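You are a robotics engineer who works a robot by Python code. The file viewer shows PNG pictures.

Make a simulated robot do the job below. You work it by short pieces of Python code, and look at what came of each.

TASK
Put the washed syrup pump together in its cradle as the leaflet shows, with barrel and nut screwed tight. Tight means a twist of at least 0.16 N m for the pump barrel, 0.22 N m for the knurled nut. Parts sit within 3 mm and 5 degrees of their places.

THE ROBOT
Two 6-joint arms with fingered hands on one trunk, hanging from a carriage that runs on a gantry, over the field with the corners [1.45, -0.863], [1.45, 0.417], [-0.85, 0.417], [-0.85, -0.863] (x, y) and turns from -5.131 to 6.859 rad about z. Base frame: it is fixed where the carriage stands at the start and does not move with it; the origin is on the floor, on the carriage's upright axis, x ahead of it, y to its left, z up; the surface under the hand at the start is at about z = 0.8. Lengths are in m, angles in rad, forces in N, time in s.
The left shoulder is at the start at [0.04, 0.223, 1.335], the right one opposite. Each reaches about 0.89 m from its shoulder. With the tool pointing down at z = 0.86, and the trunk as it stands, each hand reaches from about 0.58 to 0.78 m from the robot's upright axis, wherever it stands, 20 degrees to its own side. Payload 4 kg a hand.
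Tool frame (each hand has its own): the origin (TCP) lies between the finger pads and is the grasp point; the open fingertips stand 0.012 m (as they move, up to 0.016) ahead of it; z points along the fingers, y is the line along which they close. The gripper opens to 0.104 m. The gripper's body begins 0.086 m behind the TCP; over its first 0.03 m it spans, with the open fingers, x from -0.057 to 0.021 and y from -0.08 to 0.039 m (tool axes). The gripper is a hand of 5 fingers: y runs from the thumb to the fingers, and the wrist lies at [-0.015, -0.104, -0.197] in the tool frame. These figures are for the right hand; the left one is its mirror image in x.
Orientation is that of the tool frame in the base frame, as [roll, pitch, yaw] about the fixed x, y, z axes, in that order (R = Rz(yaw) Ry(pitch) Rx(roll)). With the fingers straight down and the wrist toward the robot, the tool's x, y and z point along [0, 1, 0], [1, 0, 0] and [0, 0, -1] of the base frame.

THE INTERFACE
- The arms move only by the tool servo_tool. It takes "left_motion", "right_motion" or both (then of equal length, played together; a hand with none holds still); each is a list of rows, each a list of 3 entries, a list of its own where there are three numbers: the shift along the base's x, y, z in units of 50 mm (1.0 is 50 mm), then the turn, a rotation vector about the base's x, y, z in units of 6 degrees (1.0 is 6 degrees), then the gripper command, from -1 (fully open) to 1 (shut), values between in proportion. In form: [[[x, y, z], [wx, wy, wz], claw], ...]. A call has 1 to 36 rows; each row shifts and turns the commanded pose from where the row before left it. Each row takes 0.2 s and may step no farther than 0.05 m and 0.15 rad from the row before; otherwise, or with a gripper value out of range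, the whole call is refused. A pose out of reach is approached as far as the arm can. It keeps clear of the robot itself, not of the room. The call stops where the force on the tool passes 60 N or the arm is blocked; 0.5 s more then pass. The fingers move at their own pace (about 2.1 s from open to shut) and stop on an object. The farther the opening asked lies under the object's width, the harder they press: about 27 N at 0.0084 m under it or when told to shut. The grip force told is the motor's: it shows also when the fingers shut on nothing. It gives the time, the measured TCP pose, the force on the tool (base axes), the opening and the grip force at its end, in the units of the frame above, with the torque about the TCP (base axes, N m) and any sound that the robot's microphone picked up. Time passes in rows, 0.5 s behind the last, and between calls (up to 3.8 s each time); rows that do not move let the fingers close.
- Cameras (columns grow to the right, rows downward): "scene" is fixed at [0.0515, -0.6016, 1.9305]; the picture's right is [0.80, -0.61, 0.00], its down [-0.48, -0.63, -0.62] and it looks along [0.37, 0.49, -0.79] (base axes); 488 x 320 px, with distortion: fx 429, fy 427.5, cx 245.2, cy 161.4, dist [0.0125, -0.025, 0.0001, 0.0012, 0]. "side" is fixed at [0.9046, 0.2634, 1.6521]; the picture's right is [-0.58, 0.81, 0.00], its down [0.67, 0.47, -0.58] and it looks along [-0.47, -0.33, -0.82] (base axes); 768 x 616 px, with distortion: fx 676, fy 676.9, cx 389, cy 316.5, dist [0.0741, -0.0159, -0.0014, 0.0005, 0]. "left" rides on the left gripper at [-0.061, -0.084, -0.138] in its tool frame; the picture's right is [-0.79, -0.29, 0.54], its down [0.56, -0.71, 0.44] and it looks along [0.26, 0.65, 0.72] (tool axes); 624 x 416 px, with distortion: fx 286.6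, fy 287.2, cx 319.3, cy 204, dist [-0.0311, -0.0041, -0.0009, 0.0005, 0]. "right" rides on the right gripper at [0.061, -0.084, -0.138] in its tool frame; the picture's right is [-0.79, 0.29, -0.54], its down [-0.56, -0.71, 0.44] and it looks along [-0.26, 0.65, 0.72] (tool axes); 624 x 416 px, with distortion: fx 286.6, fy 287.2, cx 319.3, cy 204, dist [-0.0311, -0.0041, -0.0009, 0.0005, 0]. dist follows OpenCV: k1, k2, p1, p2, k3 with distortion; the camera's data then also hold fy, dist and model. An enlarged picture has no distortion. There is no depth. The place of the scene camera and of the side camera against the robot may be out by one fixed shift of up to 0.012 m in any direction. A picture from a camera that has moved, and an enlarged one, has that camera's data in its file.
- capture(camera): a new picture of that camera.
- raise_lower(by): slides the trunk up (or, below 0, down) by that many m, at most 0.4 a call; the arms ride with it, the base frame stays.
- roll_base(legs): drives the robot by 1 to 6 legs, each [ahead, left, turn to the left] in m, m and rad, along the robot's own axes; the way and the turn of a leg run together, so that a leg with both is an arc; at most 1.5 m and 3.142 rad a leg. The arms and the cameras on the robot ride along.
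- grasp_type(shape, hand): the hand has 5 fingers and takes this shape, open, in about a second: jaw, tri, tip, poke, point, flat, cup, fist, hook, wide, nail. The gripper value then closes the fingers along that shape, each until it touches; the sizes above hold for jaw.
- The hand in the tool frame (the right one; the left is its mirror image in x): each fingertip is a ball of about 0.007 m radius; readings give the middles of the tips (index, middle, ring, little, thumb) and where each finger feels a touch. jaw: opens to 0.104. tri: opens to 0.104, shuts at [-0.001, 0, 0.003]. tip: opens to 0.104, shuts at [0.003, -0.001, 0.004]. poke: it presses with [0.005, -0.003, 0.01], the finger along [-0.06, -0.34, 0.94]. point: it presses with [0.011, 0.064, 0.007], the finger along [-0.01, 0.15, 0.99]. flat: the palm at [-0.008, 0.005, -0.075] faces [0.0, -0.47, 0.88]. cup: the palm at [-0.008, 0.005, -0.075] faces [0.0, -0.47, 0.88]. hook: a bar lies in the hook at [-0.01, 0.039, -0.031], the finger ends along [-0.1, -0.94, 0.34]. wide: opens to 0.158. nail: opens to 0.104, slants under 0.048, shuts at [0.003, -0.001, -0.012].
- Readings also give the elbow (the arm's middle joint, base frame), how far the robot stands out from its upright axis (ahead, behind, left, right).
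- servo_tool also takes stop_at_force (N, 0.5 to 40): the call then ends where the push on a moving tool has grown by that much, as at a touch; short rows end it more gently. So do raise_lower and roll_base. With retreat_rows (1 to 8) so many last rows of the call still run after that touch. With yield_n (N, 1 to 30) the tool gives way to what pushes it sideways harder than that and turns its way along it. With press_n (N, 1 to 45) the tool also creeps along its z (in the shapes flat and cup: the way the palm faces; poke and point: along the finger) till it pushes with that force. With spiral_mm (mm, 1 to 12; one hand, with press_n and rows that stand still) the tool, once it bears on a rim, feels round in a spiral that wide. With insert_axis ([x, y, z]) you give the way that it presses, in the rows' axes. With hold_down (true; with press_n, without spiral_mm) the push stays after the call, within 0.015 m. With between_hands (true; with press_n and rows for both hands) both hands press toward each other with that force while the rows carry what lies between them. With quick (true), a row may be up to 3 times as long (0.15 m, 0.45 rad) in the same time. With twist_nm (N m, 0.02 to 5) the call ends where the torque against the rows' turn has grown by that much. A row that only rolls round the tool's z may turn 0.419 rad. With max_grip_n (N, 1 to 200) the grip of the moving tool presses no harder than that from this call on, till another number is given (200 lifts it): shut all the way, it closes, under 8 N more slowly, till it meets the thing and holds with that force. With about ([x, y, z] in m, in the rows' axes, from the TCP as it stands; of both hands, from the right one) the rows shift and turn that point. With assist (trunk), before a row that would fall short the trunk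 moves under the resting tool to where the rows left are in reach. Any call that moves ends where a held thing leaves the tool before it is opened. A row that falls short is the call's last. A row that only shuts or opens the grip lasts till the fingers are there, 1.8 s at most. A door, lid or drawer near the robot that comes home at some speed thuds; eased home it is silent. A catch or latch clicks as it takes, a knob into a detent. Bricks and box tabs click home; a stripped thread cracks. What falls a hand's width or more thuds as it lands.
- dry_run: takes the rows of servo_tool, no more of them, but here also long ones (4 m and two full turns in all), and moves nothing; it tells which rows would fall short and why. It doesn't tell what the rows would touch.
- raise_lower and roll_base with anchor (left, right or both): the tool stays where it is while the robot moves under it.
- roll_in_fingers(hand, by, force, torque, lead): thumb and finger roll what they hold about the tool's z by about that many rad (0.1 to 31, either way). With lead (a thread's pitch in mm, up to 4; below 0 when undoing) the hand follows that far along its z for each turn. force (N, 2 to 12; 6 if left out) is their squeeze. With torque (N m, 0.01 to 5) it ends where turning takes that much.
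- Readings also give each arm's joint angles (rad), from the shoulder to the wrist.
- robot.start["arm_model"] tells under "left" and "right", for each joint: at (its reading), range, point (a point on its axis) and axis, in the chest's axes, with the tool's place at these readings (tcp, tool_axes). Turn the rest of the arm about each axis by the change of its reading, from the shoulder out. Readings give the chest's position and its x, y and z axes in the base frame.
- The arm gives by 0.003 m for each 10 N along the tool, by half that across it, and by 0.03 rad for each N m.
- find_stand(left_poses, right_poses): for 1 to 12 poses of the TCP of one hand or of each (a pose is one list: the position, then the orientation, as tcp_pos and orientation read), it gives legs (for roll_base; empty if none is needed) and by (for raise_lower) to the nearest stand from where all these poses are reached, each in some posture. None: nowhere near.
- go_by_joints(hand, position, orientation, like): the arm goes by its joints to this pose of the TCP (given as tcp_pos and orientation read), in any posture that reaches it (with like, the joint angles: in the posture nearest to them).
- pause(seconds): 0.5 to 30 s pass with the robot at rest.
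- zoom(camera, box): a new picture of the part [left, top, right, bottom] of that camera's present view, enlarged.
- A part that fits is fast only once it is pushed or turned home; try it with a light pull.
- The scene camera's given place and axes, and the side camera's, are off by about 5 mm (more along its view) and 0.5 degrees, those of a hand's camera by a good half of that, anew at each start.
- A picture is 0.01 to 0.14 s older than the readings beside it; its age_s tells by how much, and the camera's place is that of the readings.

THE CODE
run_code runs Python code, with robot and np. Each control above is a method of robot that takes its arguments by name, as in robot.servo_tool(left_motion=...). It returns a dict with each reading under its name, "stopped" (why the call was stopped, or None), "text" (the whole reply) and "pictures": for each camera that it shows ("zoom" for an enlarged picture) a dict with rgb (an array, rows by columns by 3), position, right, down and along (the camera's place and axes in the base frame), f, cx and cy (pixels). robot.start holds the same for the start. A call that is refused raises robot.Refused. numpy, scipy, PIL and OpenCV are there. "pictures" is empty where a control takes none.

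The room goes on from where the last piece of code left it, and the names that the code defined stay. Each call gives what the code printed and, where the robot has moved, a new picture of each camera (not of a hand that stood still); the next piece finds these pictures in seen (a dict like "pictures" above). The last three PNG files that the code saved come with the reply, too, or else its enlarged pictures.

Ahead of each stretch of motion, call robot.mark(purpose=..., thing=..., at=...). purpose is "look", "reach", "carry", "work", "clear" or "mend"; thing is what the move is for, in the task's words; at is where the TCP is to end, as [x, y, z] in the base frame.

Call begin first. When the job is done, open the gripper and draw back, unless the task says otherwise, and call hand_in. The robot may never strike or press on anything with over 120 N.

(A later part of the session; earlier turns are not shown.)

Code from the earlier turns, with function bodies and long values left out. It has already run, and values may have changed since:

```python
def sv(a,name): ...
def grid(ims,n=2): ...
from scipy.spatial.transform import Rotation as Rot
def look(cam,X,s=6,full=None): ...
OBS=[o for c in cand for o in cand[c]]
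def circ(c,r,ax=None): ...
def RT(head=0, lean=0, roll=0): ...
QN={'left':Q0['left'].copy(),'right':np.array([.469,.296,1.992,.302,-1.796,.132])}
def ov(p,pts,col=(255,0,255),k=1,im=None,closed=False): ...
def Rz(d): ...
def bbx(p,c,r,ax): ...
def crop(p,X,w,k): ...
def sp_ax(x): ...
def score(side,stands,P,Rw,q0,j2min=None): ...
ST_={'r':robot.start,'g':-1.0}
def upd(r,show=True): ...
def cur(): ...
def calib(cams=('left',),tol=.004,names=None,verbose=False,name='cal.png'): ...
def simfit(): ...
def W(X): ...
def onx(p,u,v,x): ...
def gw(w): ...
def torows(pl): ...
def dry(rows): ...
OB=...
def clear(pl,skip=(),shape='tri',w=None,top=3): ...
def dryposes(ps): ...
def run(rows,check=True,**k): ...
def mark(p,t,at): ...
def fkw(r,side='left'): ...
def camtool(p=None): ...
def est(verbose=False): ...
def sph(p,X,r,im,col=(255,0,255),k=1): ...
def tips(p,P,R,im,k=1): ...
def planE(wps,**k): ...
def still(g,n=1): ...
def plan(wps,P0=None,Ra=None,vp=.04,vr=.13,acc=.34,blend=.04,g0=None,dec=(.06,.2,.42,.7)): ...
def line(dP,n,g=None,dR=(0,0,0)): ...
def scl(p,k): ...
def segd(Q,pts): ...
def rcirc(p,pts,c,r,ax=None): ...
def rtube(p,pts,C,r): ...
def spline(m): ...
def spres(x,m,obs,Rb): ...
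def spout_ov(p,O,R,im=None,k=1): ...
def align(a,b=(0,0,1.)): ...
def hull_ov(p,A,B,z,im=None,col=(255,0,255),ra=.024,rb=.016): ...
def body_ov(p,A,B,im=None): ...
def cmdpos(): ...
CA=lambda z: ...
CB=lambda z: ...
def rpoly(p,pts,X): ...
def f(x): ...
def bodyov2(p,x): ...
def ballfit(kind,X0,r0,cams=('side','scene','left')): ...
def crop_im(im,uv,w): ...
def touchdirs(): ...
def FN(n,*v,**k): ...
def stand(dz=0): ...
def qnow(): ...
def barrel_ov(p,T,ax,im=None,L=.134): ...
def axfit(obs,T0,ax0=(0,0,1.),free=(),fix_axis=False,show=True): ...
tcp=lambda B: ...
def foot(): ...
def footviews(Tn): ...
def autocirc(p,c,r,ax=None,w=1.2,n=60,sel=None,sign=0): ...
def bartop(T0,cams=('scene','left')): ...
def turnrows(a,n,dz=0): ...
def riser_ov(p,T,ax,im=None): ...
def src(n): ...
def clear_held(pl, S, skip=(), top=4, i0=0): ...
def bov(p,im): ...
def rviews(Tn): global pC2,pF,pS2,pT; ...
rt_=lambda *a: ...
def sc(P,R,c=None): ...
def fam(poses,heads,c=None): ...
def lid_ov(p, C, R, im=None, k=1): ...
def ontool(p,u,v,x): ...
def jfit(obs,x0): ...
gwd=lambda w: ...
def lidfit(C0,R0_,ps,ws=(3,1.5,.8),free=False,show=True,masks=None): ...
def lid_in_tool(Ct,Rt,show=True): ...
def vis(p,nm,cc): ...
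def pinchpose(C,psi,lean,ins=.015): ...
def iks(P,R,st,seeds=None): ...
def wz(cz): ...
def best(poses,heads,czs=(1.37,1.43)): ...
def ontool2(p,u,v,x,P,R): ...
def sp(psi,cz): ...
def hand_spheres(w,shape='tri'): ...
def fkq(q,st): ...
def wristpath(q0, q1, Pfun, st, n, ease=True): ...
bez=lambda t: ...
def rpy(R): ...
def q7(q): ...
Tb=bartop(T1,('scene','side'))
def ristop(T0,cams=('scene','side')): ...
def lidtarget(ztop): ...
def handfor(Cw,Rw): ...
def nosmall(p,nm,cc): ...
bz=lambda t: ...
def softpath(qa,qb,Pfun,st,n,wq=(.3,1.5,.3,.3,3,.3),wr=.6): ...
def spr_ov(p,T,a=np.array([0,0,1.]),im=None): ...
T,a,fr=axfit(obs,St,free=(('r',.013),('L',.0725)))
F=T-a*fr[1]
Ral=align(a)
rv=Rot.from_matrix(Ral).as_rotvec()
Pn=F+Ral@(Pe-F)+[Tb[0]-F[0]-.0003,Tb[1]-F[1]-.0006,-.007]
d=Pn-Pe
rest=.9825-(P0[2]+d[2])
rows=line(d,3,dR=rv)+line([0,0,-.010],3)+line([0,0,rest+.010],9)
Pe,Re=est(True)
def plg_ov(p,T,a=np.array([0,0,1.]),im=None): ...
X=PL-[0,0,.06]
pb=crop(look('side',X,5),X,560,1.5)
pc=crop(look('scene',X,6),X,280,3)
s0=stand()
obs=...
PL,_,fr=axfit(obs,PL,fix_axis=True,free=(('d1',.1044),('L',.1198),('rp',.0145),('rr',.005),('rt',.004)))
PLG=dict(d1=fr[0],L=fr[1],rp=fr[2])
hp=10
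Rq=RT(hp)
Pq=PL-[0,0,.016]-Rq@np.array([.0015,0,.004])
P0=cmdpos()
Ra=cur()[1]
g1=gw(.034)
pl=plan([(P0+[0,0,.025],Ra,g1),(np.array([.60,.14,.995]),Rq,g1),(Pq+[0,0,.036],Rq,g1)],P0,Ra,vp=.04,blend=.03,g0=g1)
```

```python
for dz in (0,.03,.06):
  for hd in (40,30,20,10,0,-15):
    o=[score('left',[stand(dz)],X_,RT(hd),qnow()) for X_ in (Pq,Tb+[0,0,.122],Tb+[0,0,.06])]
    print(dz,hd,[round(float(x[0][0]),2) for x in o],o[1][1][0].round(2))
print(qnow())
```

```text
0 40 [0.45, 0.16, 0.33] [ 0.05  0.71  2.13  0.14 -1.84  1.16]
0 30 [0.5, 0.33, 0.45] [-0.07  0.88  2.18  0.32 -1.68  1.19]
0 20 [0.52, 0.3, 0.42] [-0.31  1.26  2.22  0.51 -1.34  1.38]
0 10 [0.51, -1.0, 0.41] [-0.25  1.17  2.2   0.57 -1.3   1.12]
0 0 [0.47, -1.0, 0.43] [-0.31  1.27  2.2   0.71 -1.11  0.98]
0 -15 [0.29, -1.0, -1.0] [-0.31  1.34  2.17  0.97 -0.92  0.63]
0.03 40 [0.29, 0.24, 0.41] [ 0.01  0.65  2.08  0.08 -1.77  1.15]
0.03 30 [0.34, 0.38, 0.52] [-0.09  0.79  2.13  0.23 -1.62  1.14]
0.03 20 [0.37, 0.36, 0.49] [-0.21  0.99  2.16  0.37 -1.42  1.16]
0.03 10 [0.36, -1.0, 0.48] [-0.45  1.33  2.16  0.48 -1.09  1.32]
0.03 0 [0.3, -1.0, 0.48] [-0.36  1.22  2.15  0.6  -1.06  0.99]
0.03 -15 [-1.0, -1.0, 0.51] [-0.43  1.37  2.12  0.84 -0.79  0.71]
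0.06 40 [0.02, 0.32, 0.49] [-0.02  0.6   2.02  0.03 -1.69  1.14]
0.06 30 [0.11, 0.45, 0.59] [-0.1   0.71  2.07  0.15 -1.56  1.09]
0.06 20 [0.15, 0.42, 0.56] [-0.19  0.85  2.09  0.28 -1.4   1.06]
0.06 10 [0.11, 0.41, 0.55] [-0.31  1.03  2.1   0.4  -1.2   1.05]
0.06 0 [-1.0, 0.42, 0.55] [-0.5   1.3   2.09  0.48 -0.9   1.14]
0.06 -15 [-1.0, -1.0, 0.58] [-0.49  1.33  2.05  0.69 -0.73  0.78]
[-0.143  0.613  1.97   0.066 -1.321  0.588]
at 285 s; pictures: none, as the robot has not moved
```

```python
hp=30; Rq=RT(hp); Pq=PL-[0,0,.016]-Rq@np.array([.0015,0,.004])
pl=plan([(P0+[0,0,.025],Ra,g1),(np.array([.60,.14,.995]),Rq,gw(.03)),(Pq+[0,0,.036],Rq,gw(.03))],P0,Ra,vp=.04,blend=.03,g0=g1)
print(len(pl)-1,clear(pl,top=4)); print(dry(torows(pl)+line([0,0,-.036],3)))
print(dryposes([(Pq+[0,0,.05],Rq),([.58,.12,1.08],Rq),([.53,.08,1.09],Rq),(Tb+[0,0,.125],Rq),(Tb+[0,0,.06],Rq)]))
mark('clear','spring',P0+[0,0,.025])
run(still(g1,2))
X=Tb-[0,0,.01]
sv(grid([look('left',X,3)['rgb'],crop(look('side',X,6),X,416,1.5)['rgb'][104:520]],2),'a.png')
mark('reach','plunger',Pq)
run(torows(pl))
Pe,Re=est(True)
p=scl(look('left',PL-[0,0,.03],2),1.5); sv(plg_ov(p,PL),'b.png')
sv(grid([crop(look('side',X,6),X,312,2)['rgb'],crop(look('scene',X,6),X,156,4)['rgb']],2),'c.png')
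```

```text
10 [('pump', np.float64(6.3), 0), ('plunger', np.float64(19.9), 10), ('lidP', np.float64(21.8), 0), ('riserP', np.float64(43.8), 0)]
every row is in reach
every row is in reach
t 286.4 stopped None | P [0.484  0.0432 0.9813] head 5.0 z [ 0.005  0.216 -0.976] F [-0.4, -0.3, -0.3] T [0.0, -0.02, 0.02] w 0.0334 gf 0.0
    left_mean force: [-0.23, -0.31, -0.05]
    left joints allow a turn about the tool's z of: [2.094, -1.571]
t 288.6 stopped None | P [0.6429 0.1676 0.9541] head 29.8 z [ 0.001  0.001 -1.   ] F [0.4, -0.3, 0.3] T [-0.02, -0.01, 0.0] w 0.0301 gf 0.1
    left joints allow a turn about the tool's z of: [1.047, -0.873]
read [0.6429 0.1676 0.9541] fk [0.6433 0.1676 0.9531] cam [0.6429 0.1687 0.9535]
at 289 s; pictures: scene, left, side, a.png, b.png, c.png
```

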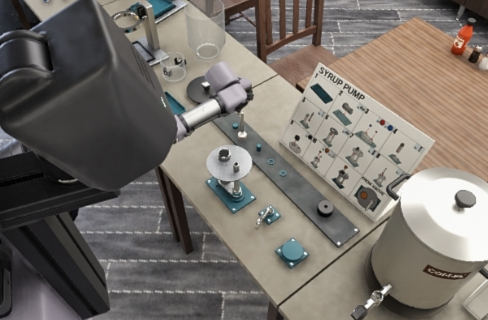

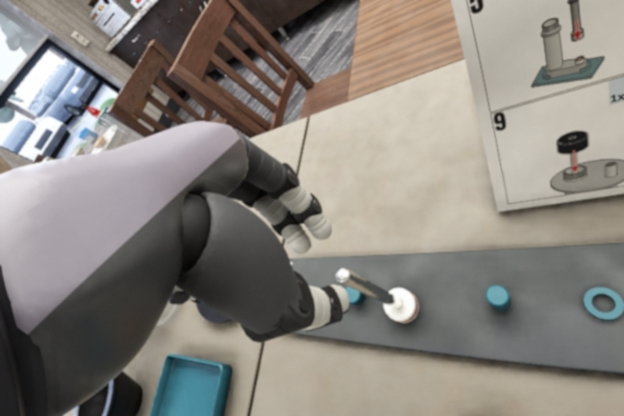

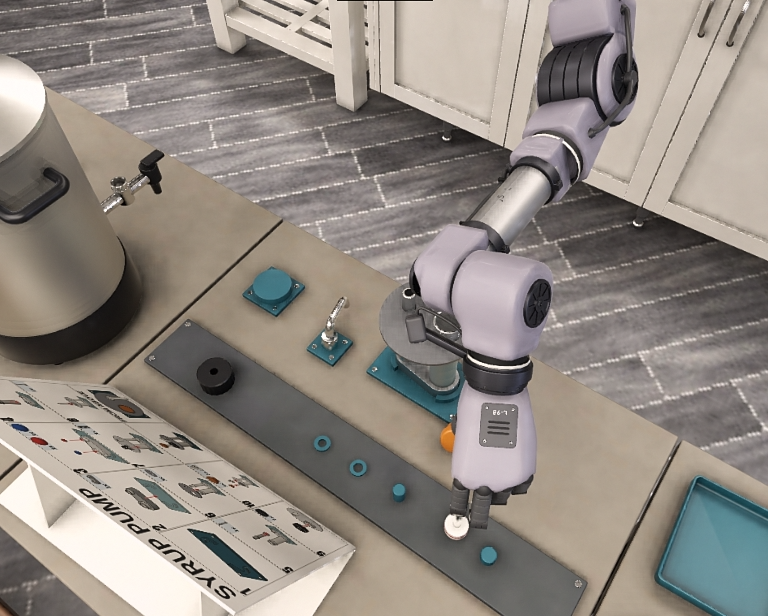

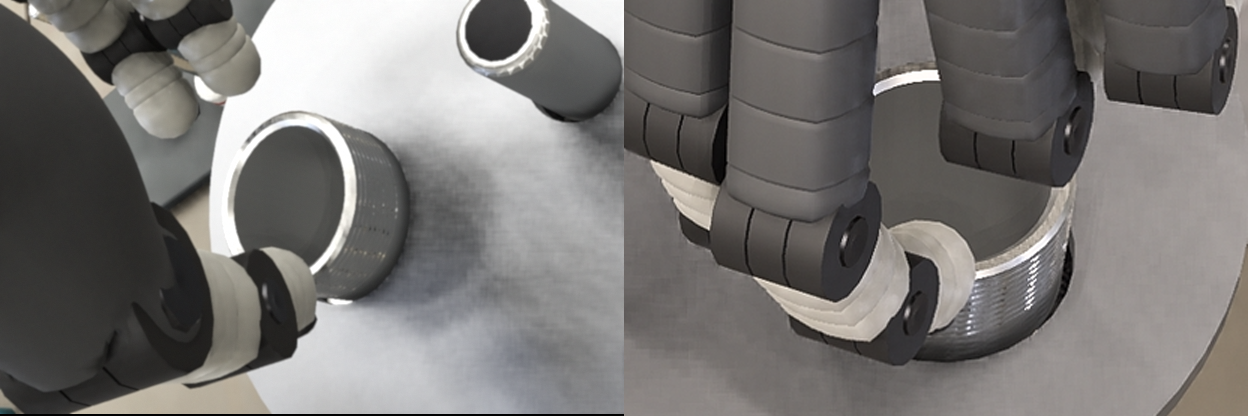

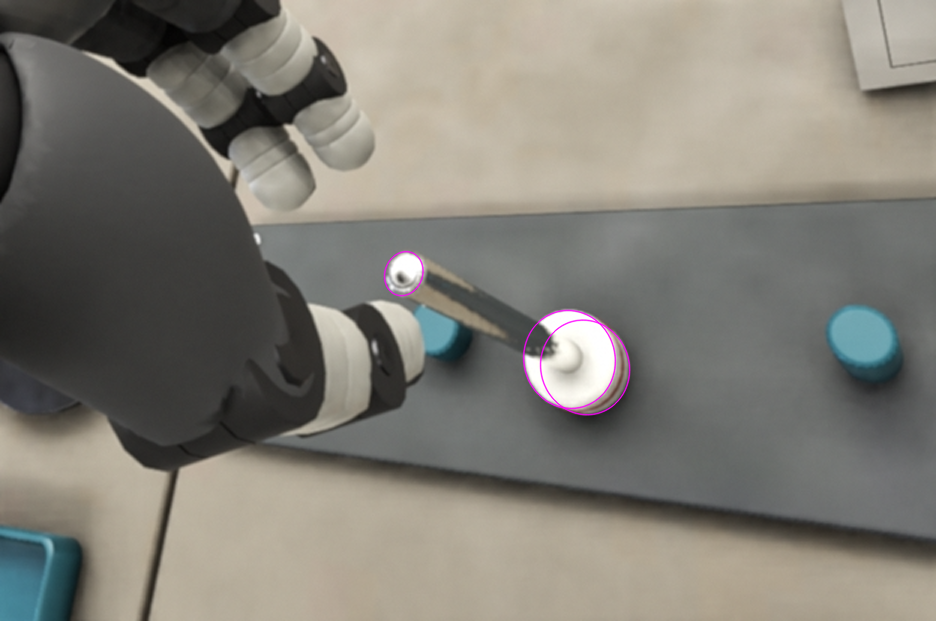

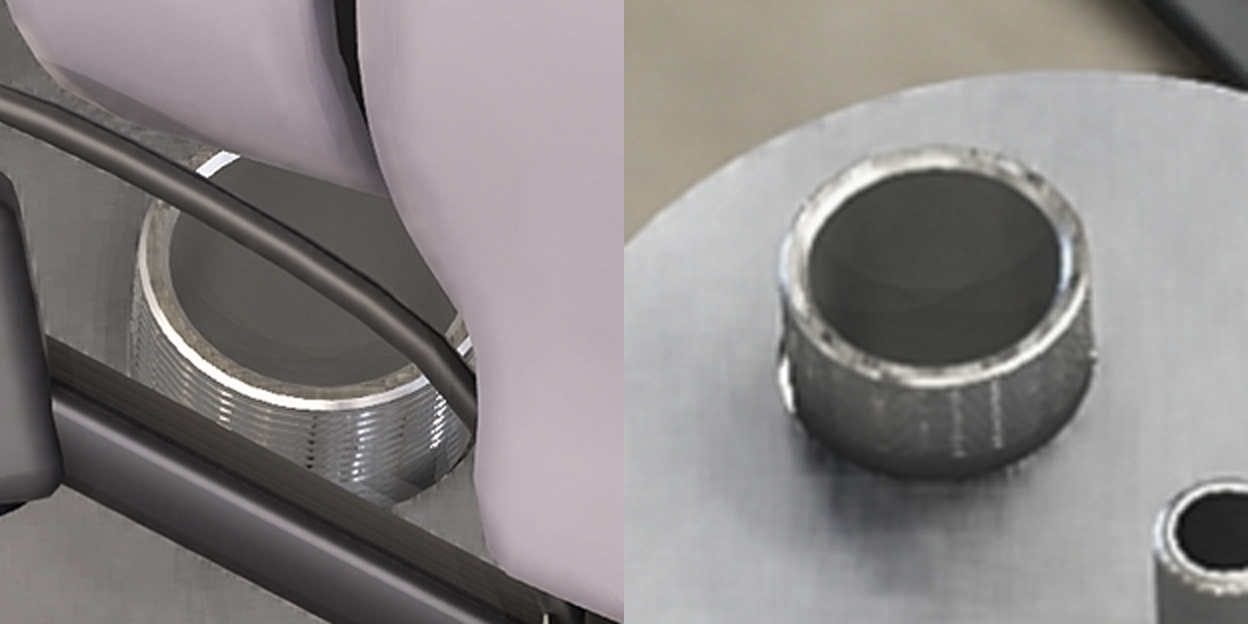

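```python
P0=cmdpos(); Pq=PL-[0,0,.016]-Rq@np.array([.002,.0015,.004]); print(Pq,P0)
pl=plan([(Pq,Rq,gw(.022))],P0,Rq,vp=.012,acc=.5,dec=(.15,.5))
run(torows(pl))
Pe,Re=est(True); print('rod in tool',(Re.T@(PL-[0,0,.016]-Pe)*1000).round(1))
run(still(1.0,2),max_grip_n=14); print(ST_['r']['left_fingertips'])
p=scl(look('left',PL-[0,0,.03],2),1.5); sv(plg_ov(p,PL),'b.png')
X=PL-[0,0,.06]; pc=crop(look('scene',X,6),X,280,3); pb=crop(look('side',X,5),X,560,1.5)
sv(grid([plg_ov(pb,PL)[:,160:680],plg_ov(pc,PL)[:,160:680]],2),'c.png')
```

```text
[0.6416 0.1656 0.9188] [0.6429 0.1665 0.9551]
t 290.1 stopped None | P [0.6415 0.1657 0.9184] head 29.8 z [ 0.003  0.002 -1.   ] F [0.4, -0.3, 0.7] T [0.01, 0.01, 0.0] w 0.0231 gf 0.1
    left joints allow a turn about the tool's z of: [0.873, -0.698]
read [0.6415 0.1657 0.9184] fk [0.6419 0.1644 0.918 ] cam [0.6418 0.1646 0.918 ]
rod in tool [2.7 1.7 3.3]
t 291.8 stopped None | P [0.6412 0.166  0.9182] head 29.8 z [ 0.002  0.004 -1.   ] F [0.4, -0.9, 0.6] T [-0.01, 0.01, 0.01] w 0.0024 gf 13.9
    left_mean force: [0.01, -0.04, 0.09]
    left_touch: [[-0.0005, 0.001, 0.0029], [0.0077, 0.0066, 0.004], -, -, [0.0022, -0.002, 0.0024]]
    left joints allow a turn about the tool's z of: [0.873, -0.698]
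[[-0.0062, 0.0028, 0.0031], [0.0098, 0.0087, 0.0044], [0.0267, -0.0071, -0.0584], [0.0414, -0.0089, -0.0652], [-0.0002, -0.0069, 0.002]]
at 292 s; pictures: scene, left, side, b.png, c.png
```

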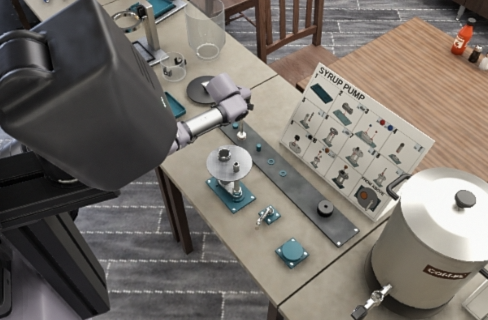

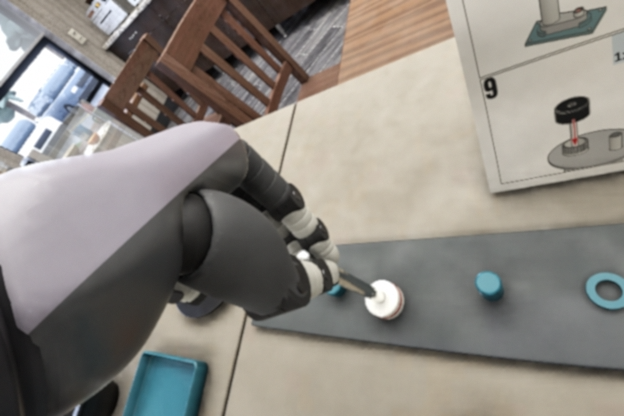

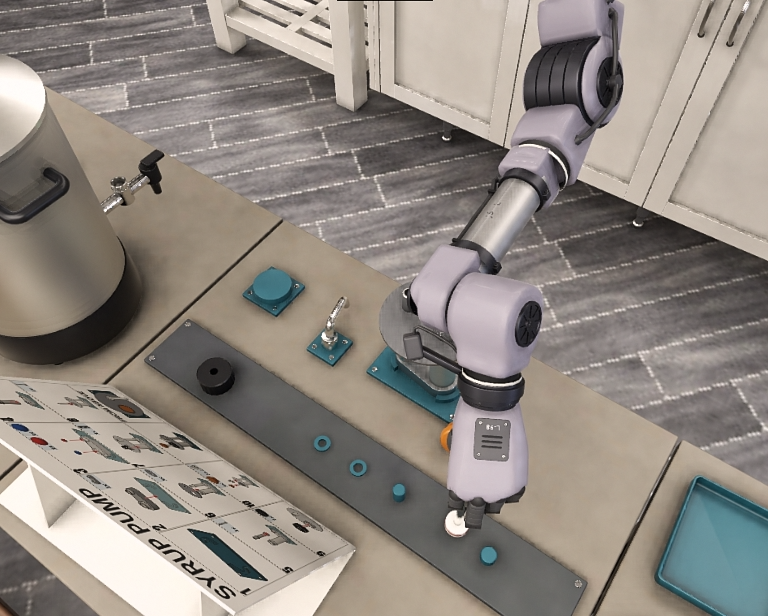

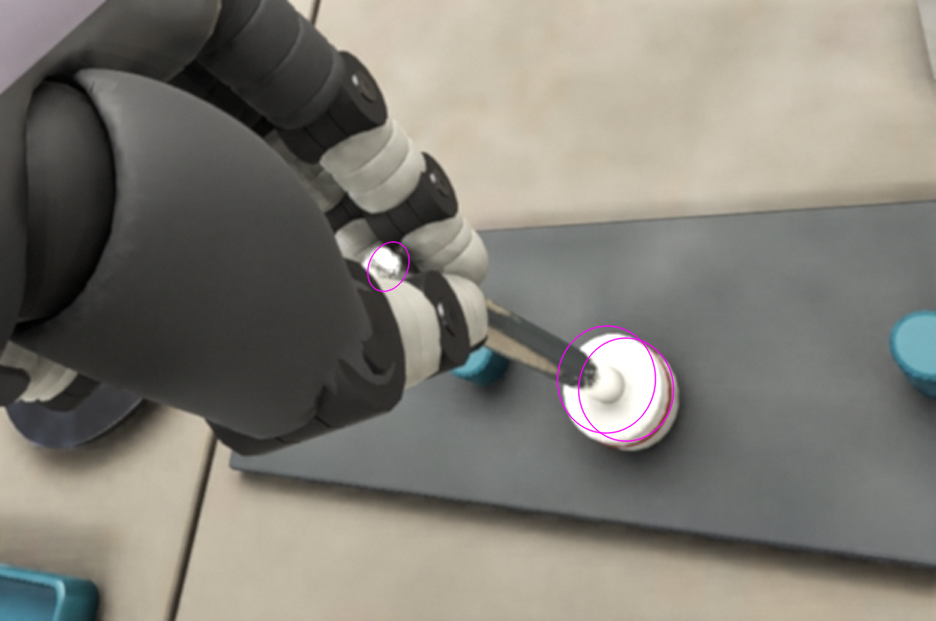

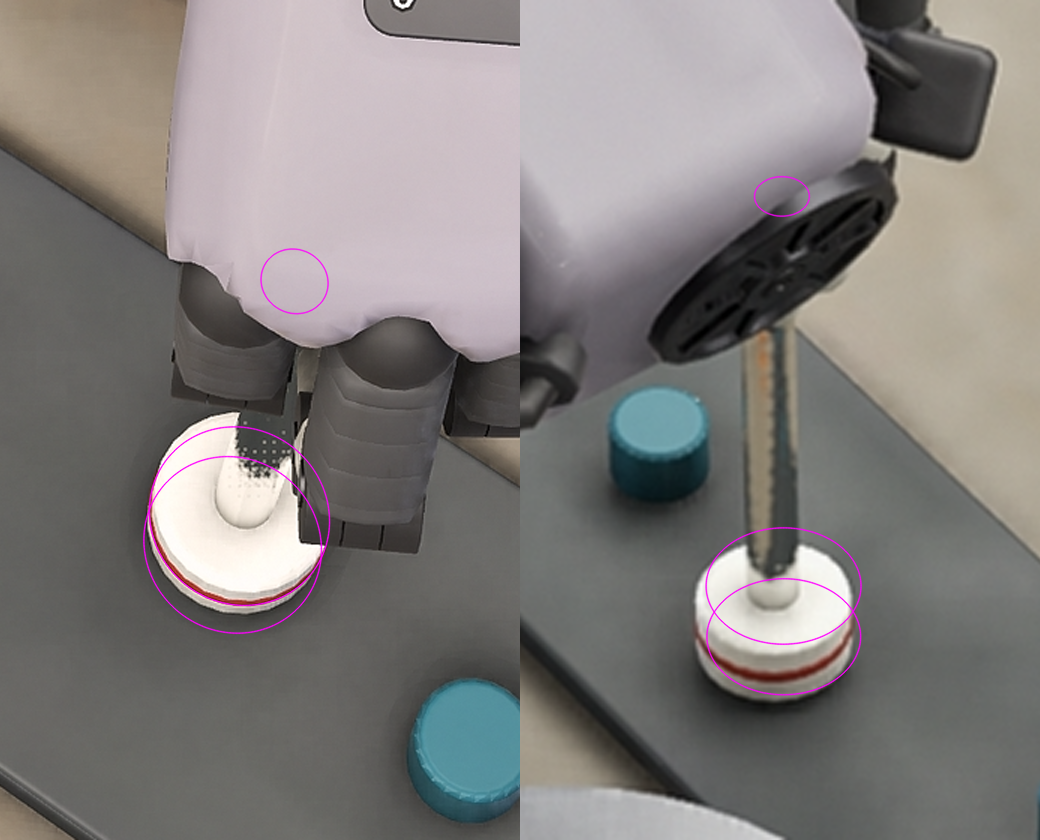

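```python
P0=cmdpos(); OB.pop('plunger')
SPl=np.array([[.004,.002,zz,rr] for zz,rr in ((.03,.006),(.06,.006),(.08,.006))]+[[.004+.008*np.cos(t),.001+.008*np.sin(t),.1,.0075] for t in np.linspace(0,6.28,9)])
PHp=np.r_[(Tb-Rq@np.array([.004,.001,0]))[:2],1.085]
pl=plan([(P0+[-.012,-.008,.075],Rq),(np.array([.56,.105,1.092]),Rq),(PHp+[.015,.011,.005],Rq),(PHp,Rq)],P0,Rq,vp=.028,blend=.05,acc=.22,dec=(.04,.12,.25,.45,.7))
print(len(pl)-1,clear(pl,w=.005,top=2),clear_held(pl,SPl,skip=('rack','table')))
mark('carry','plunger',PHp-[0,0,.06])
run(torows(pl)); print(ST_['r']['left_fingertips'])
Pe,Re=est(True); T0=Pe+Re@[.004,.002,-.012]
X=T0-[0,0,.112]
pa=scl(look('left',X,6),1.5); pt=look('left',T0-[0,0,.03],3); pb=crop(look('side',X,6),X,312,2); pc=crop(look('scene',X,6),X,156,4)
def bo(p,im): return ov(p,circ(Tb,.0154),(0,255,0),1,im,True)
sv(bo(pa,plg_ov(pa,T0)),'a.png'); sv(grid([bo(pb,plg_ov(pb,T0)),bo(pc,plg_ov(pc,T0))],2),'b.png'); sv(plg_ov(scl(pt,1.5),T0),'c.png')
```

```text
17 [('pegRi', np.float64(77.7), 0), ('pegR', np.float64(97.3), 0)] [('pump', np.float64(11.5), 16), ('pegRi', np.float64(25.2), 0), ('lidP', np.float64(29.0), 16), ('riserP', np.float64(36.7), 16)]
t 295.7 stopped None | P [0.4819 0.0392 1.0853] head 29.8 z [ 0.002  0.004 -1.   ] F [0.2, -0.7, -1.1] T [0.03, -0.02, -0.01] w 0.0015 gf 14.0
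    left_touch: [[-0.0004, 0.001, 0.0012], [0.0063, 0.0062, 0.0039], -, -, [0.0013, -0.002, 0.002]]
    left joints allow a turn about the tool's z of: [0.175, -0.524]
[[-0.0065, 0.0013, 0.0034], [0.0098, 0.0087, 0.0044], [0.0273, -0.0046, -0.0658], [0.0425, -0.0077, -0.0709], [-0.0005, -0.0066, 0.002]]
read [0.4819 0.0392 1.0853] fk [0.4829 0.0385 1.0842] cam [0.4827 0.038  1.0826]
at 296 s; pictures: scene, left, side, a.png, b.png, c.png
```

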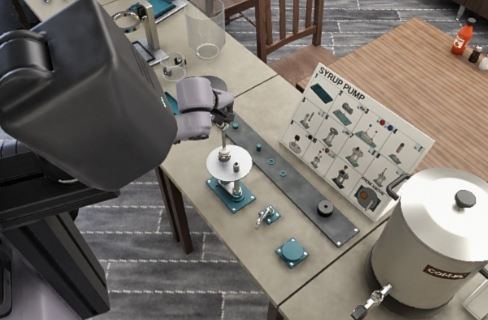

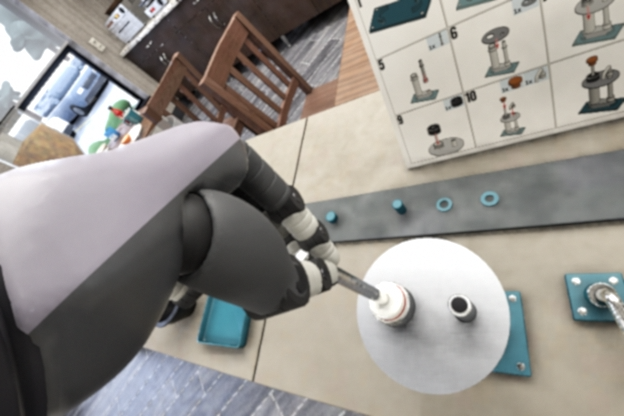

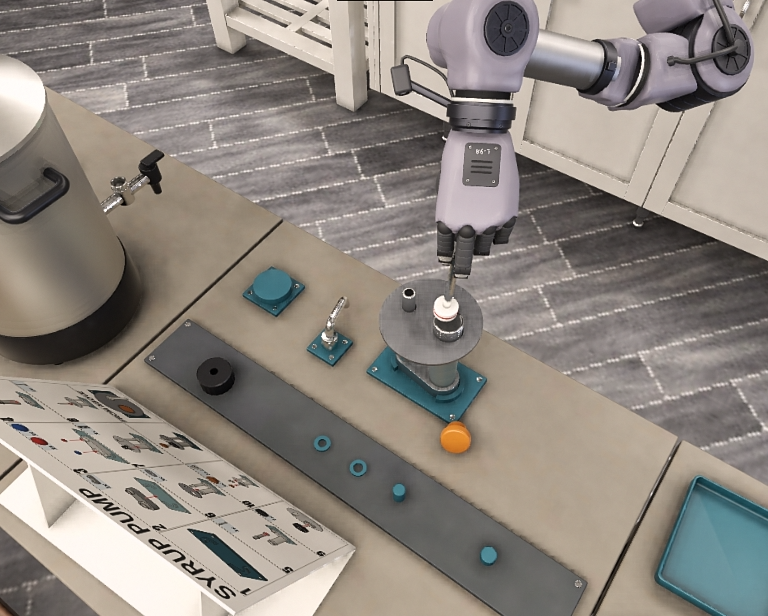

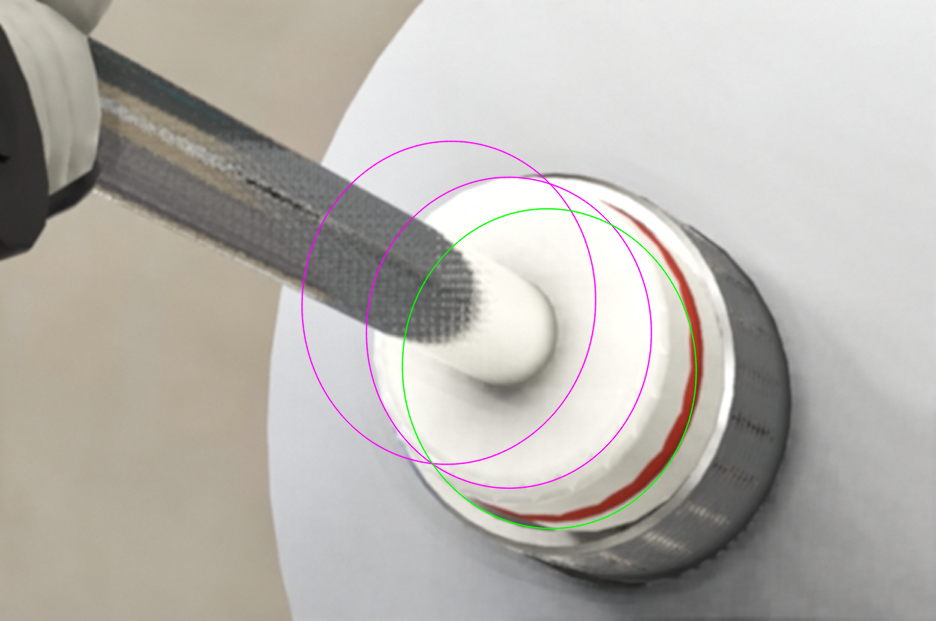

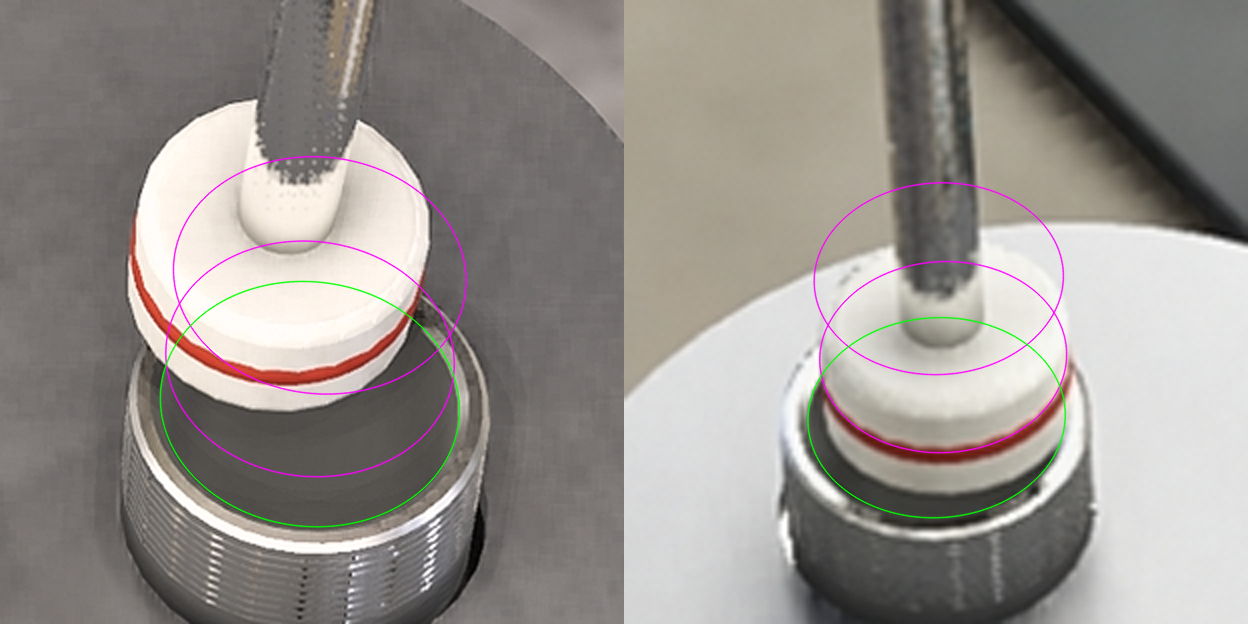

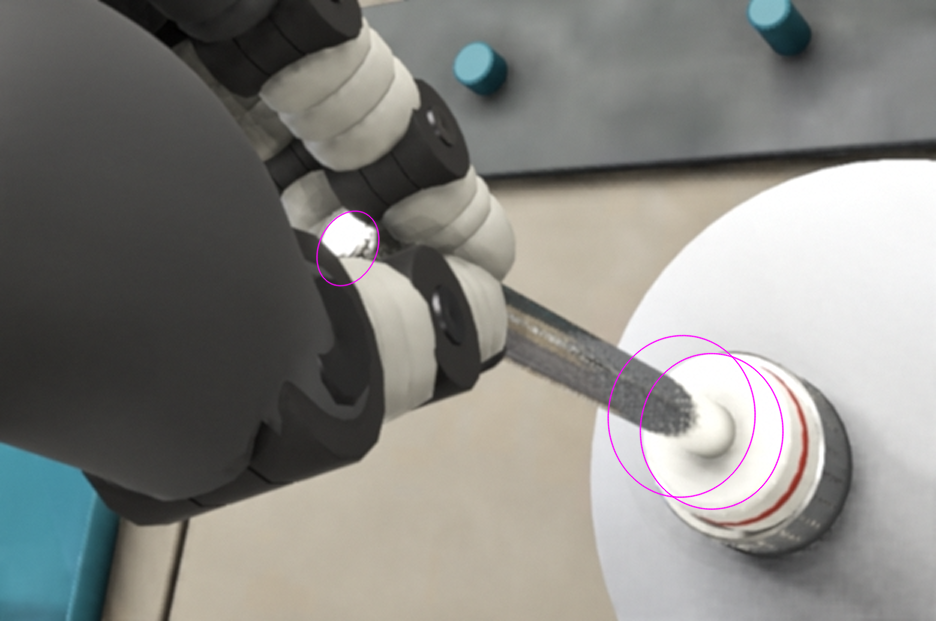

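```python
n0=len(OBS); calib(('left',),name=None)
pt15=scl(pt,1.5)
obs=[(pb,(0,0),(.1052,'rp'),[(135,220),(165,145),(215,108),(255,99),(370,127),(420,180),(430,230)]),
(pb,(0,0),('dO','rO'),[(135,270),(175,335),(230,368),(290,378),(350,366),(400,332)]),(pb,(0,0),(.1192,'rb'),[(190,385),(240,405),(290,410),(345,398)]),
(pb,(0,0),('side',.003,.1,'rr'),[(268,5),(250,130),(240,200),(378,10),(357,120),(338,215)]),
(pc,(624,0),('dO','rO'),[(835,410),(880,443),(945,456),(1010,440),(1060,398)]),(pc,(624,0),(.1192,'rb'),[(870,473),(945,494),(1010,478)]),
(pc,(624,0),('side',.003,.1,'rr'),[(880,10),(890,160),(900,310),(968,10),(977,180),(984,310)]),
(pa,(0,0),('dO','rO'),[(620,212),(675,270),(698,350),(680,440),(620,498),(550,518),(500,511)]),
(pa,(0,0),('side',.003,.1,'rr'),[(95,40),(250,125),(400,210),(100,195),(250,272),(360,325)])]
T,a,fr=axfit(obs,T0,free=(('rp',.0148),('dO',.112),('rO',.015),('rb',.0145),('rr',.005)))
F=T-a*.1196
ob=[(pb,(0,0),(0,.0154),[(163,410),(190,478),(250,519),(320,529),(390,512),(445,462),(459,410)]),(pb,(0,0),(.0008,'ro'),[(127,405),(160,490),(235,543),(320,555),(410,532),(472,470),(489,400)]),
(pc,(624,0),(0,.0154),[(808,420),(830,475),(880,508),(935,518),(1000,504),(1050,462)]),(pc,(624,0),(.0008,'ro'),[(781,430),(815,495),(870,531),(935,541),(1010,524),(1070,474),(1091,420)])]
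Tb3,_,_=axfit(ob,Tb,fix_axis=True,free=(('ro',.0185),))
print('foot',F,((F-Tb)*1000).round(1),((F-Tb3)*1000).round(1))
sv(bo(pa,plg_ov(pa,T,a)),'a.png'); sv(grid([bo(pb,plg_ov(pb,T,a)),bo(pc,plg_ov(pc,T,a))],2),'b.png'); sv(plg_ov(pt15,T,a),'c.png'); print(cmdpos(),est(True)[0])
```

```text
le c1 [ 0.1 -0.4]; le c2 [ 0.  -0.8]; le p1 [-0.6 -0.4]; le p3 [-0.2 -0.5]; le p4 [-0.2 -0.4]; 
resid mm rms 0.1 [('r3', 'scene', None, np.float64(0.52)), ('c4', 'left', ('left', 3), np.float64(0.27)), ('blue', 'scene', None, np.float64(0.25)), ('r1', 'left', ('left', 3), np.float64(0.24)), ('c2', 'left', ('left', 86), np.float64(0.22))]
top [0.4829 0.0436 1.0958] axis deg [2.3  3.85] {'rp': np.float64(14.87), 'dO': np.float64(111.39), 'rO': np.float64(14.9), 'rb': np.float64(13.92), 'rr': np.float64(5.09)} rms 0.24
   [('si', 0.0, 0.13), ('si', -0.09, 0.11), ('si', 0.07, 0.13), ('si', 0.08, 0.16), ('sc', -0.02, 0.19), ('sc', -0.12, 0.14), ('sc', -0.04, 0.3), ('le', 0.13, 0.41), ('le', -0.07, 0.19)]
top [0.4808 0.0429 0.9662] axis deg [ 0. -0.] {'ro': np.float64(18.41)} rms 0.19
   [('si', 0.04, 0.17), ('si', 0.03, 0.27), ('sc', 0.04, 0.05), ('sc', -0.04, 0.19)]
foot [0.4781 0.0356 0.9765] [-2.6 -7.2 10.2] [-2.8 -7.3 10.3]
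read [0.4819 0.0392 1.0853] fk [0.4829 0.0385 1.0842] cam [0.4824 0.038  1.0828]
[0.4817 0.0391 1.0851] [0.4824 0.038  1.0828]
at 296 s; pictures: scene, side, a.png, b.png, c.png
```

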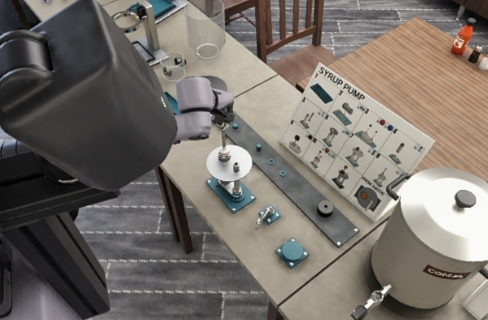

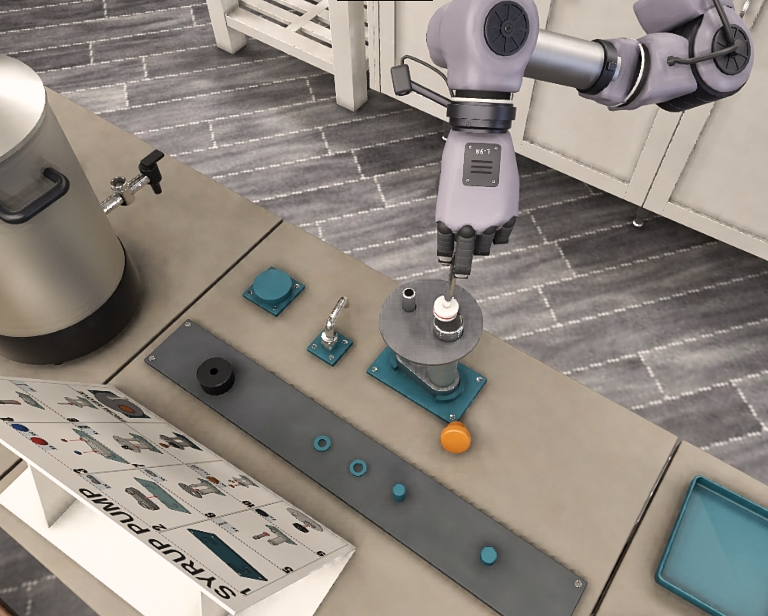

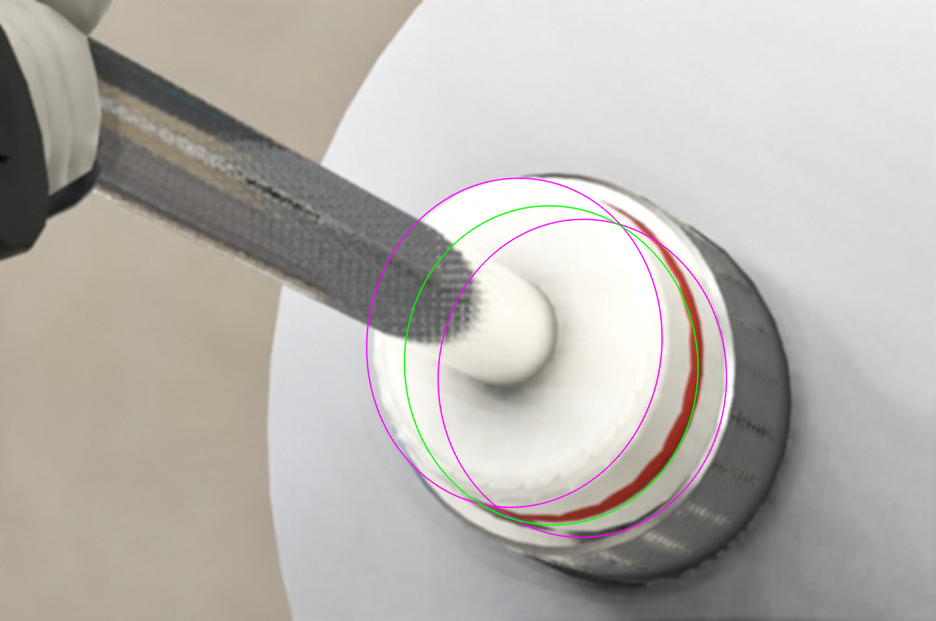

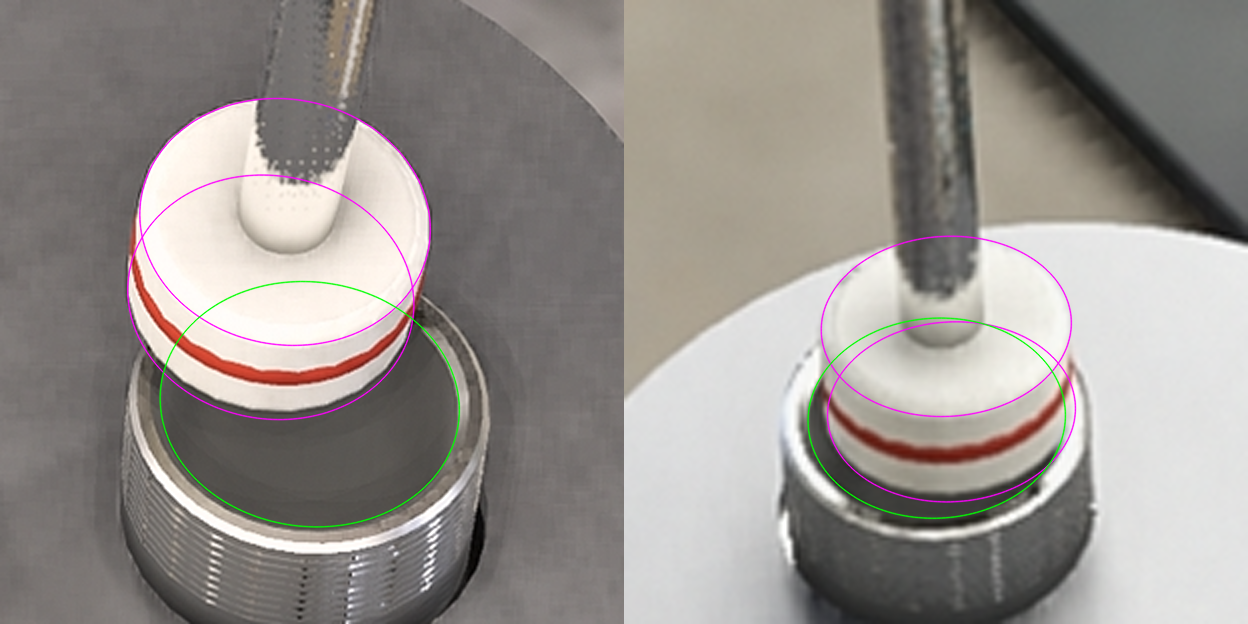

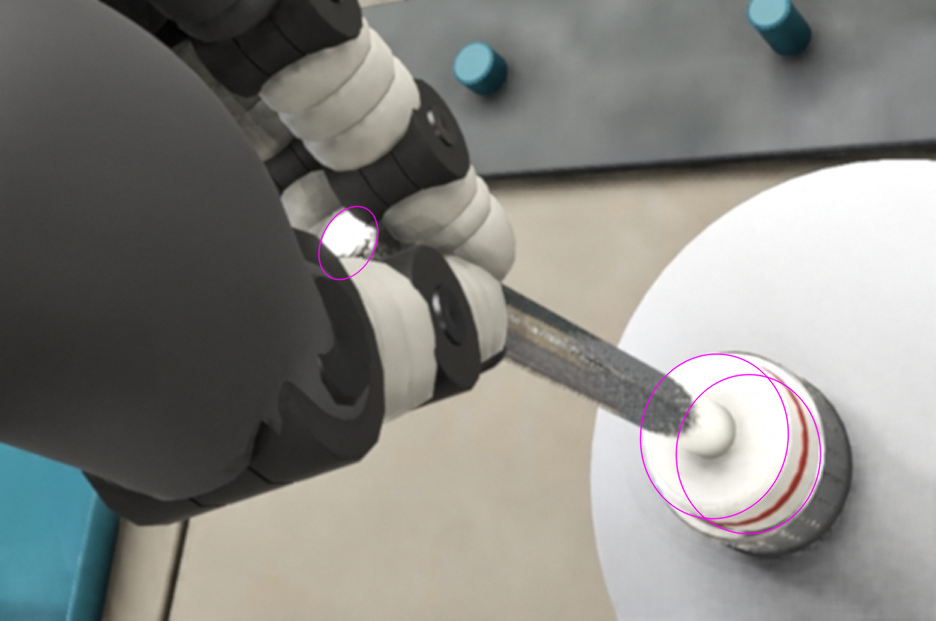

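```python
Tb=Tb3; Pe,Re=est(); Ral=align(a); rv=Rot.from_matrix(Ral).as_rotvec()
Pn=F+Ral@(Pe-F)+[Tb[0]-F[0],Tb[1]-F[1],-.0065]
d=Pn-Pe; print(d)
wts=np.array([.12,.25,.3,.22,.11])
rows=[line(d*w_,1,dR=rv*w_)[0] for w_ in wts]
run(rows+still(1.0,1)); print(ST_['r']['left_fingertips'])
T0=np.r_[Tb[:2],F[2]-.0065+.1196]; X=T0-[0,0,.114]
pa=scl(look('left',X,6),1.5); pb=crop(look('side',X,6),X,312,2); pc=crop(look('scene',X,6),X,156,4)
def pov(p,T,a=np.array([0,0,1.])):
    im=None
    for d_,r_ in ((.1052,.01487),(.1114,.0149),(.1192,.0139),(.06,.0051),(.09,.0051)): im=ov(p,circ(T-a*d_,r_,a),(255,0,255),1,im,True)
    return ov(p,circ(Tb-[0,0,.0008],.0184),(0,255,0),1,im,True)
sv(pov(pa,T0),'a.png'); sv(grid([pov(pb,T0),pov(pc,T0)],2),'b.png')
```

```text
[-0.0015  0.0001 -0.0065]
t 297.3 stopped None | P [0.4794 0.0388 1.0773] head 29.9 z [ 0.044  0.071 -0.996] F [-0.2, -0.7, -0.4] T [-0.04, -0.01, 0.02] w 0.002 gf 13.8
    left_touch: [[-0.0013, 0.0013, 0.0019], [0.0071, 0.0057, 0.003], -, -, [0.0008, -0.0022, 0.0019]]
    left joints allow a turn about the tool's z of: [0.349, -0.524]
[[-0.0065, 0.0013, 0.0034], [0.0098, 0.0087, 0.0044], [0.0273, -0.0046, -0.0658], [0.0425, -0.0077, -0.0709], [-0.0005, -0.0066, 0.002]]
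at 297 s; pictures: scene, left, side, a.png, b.png
```

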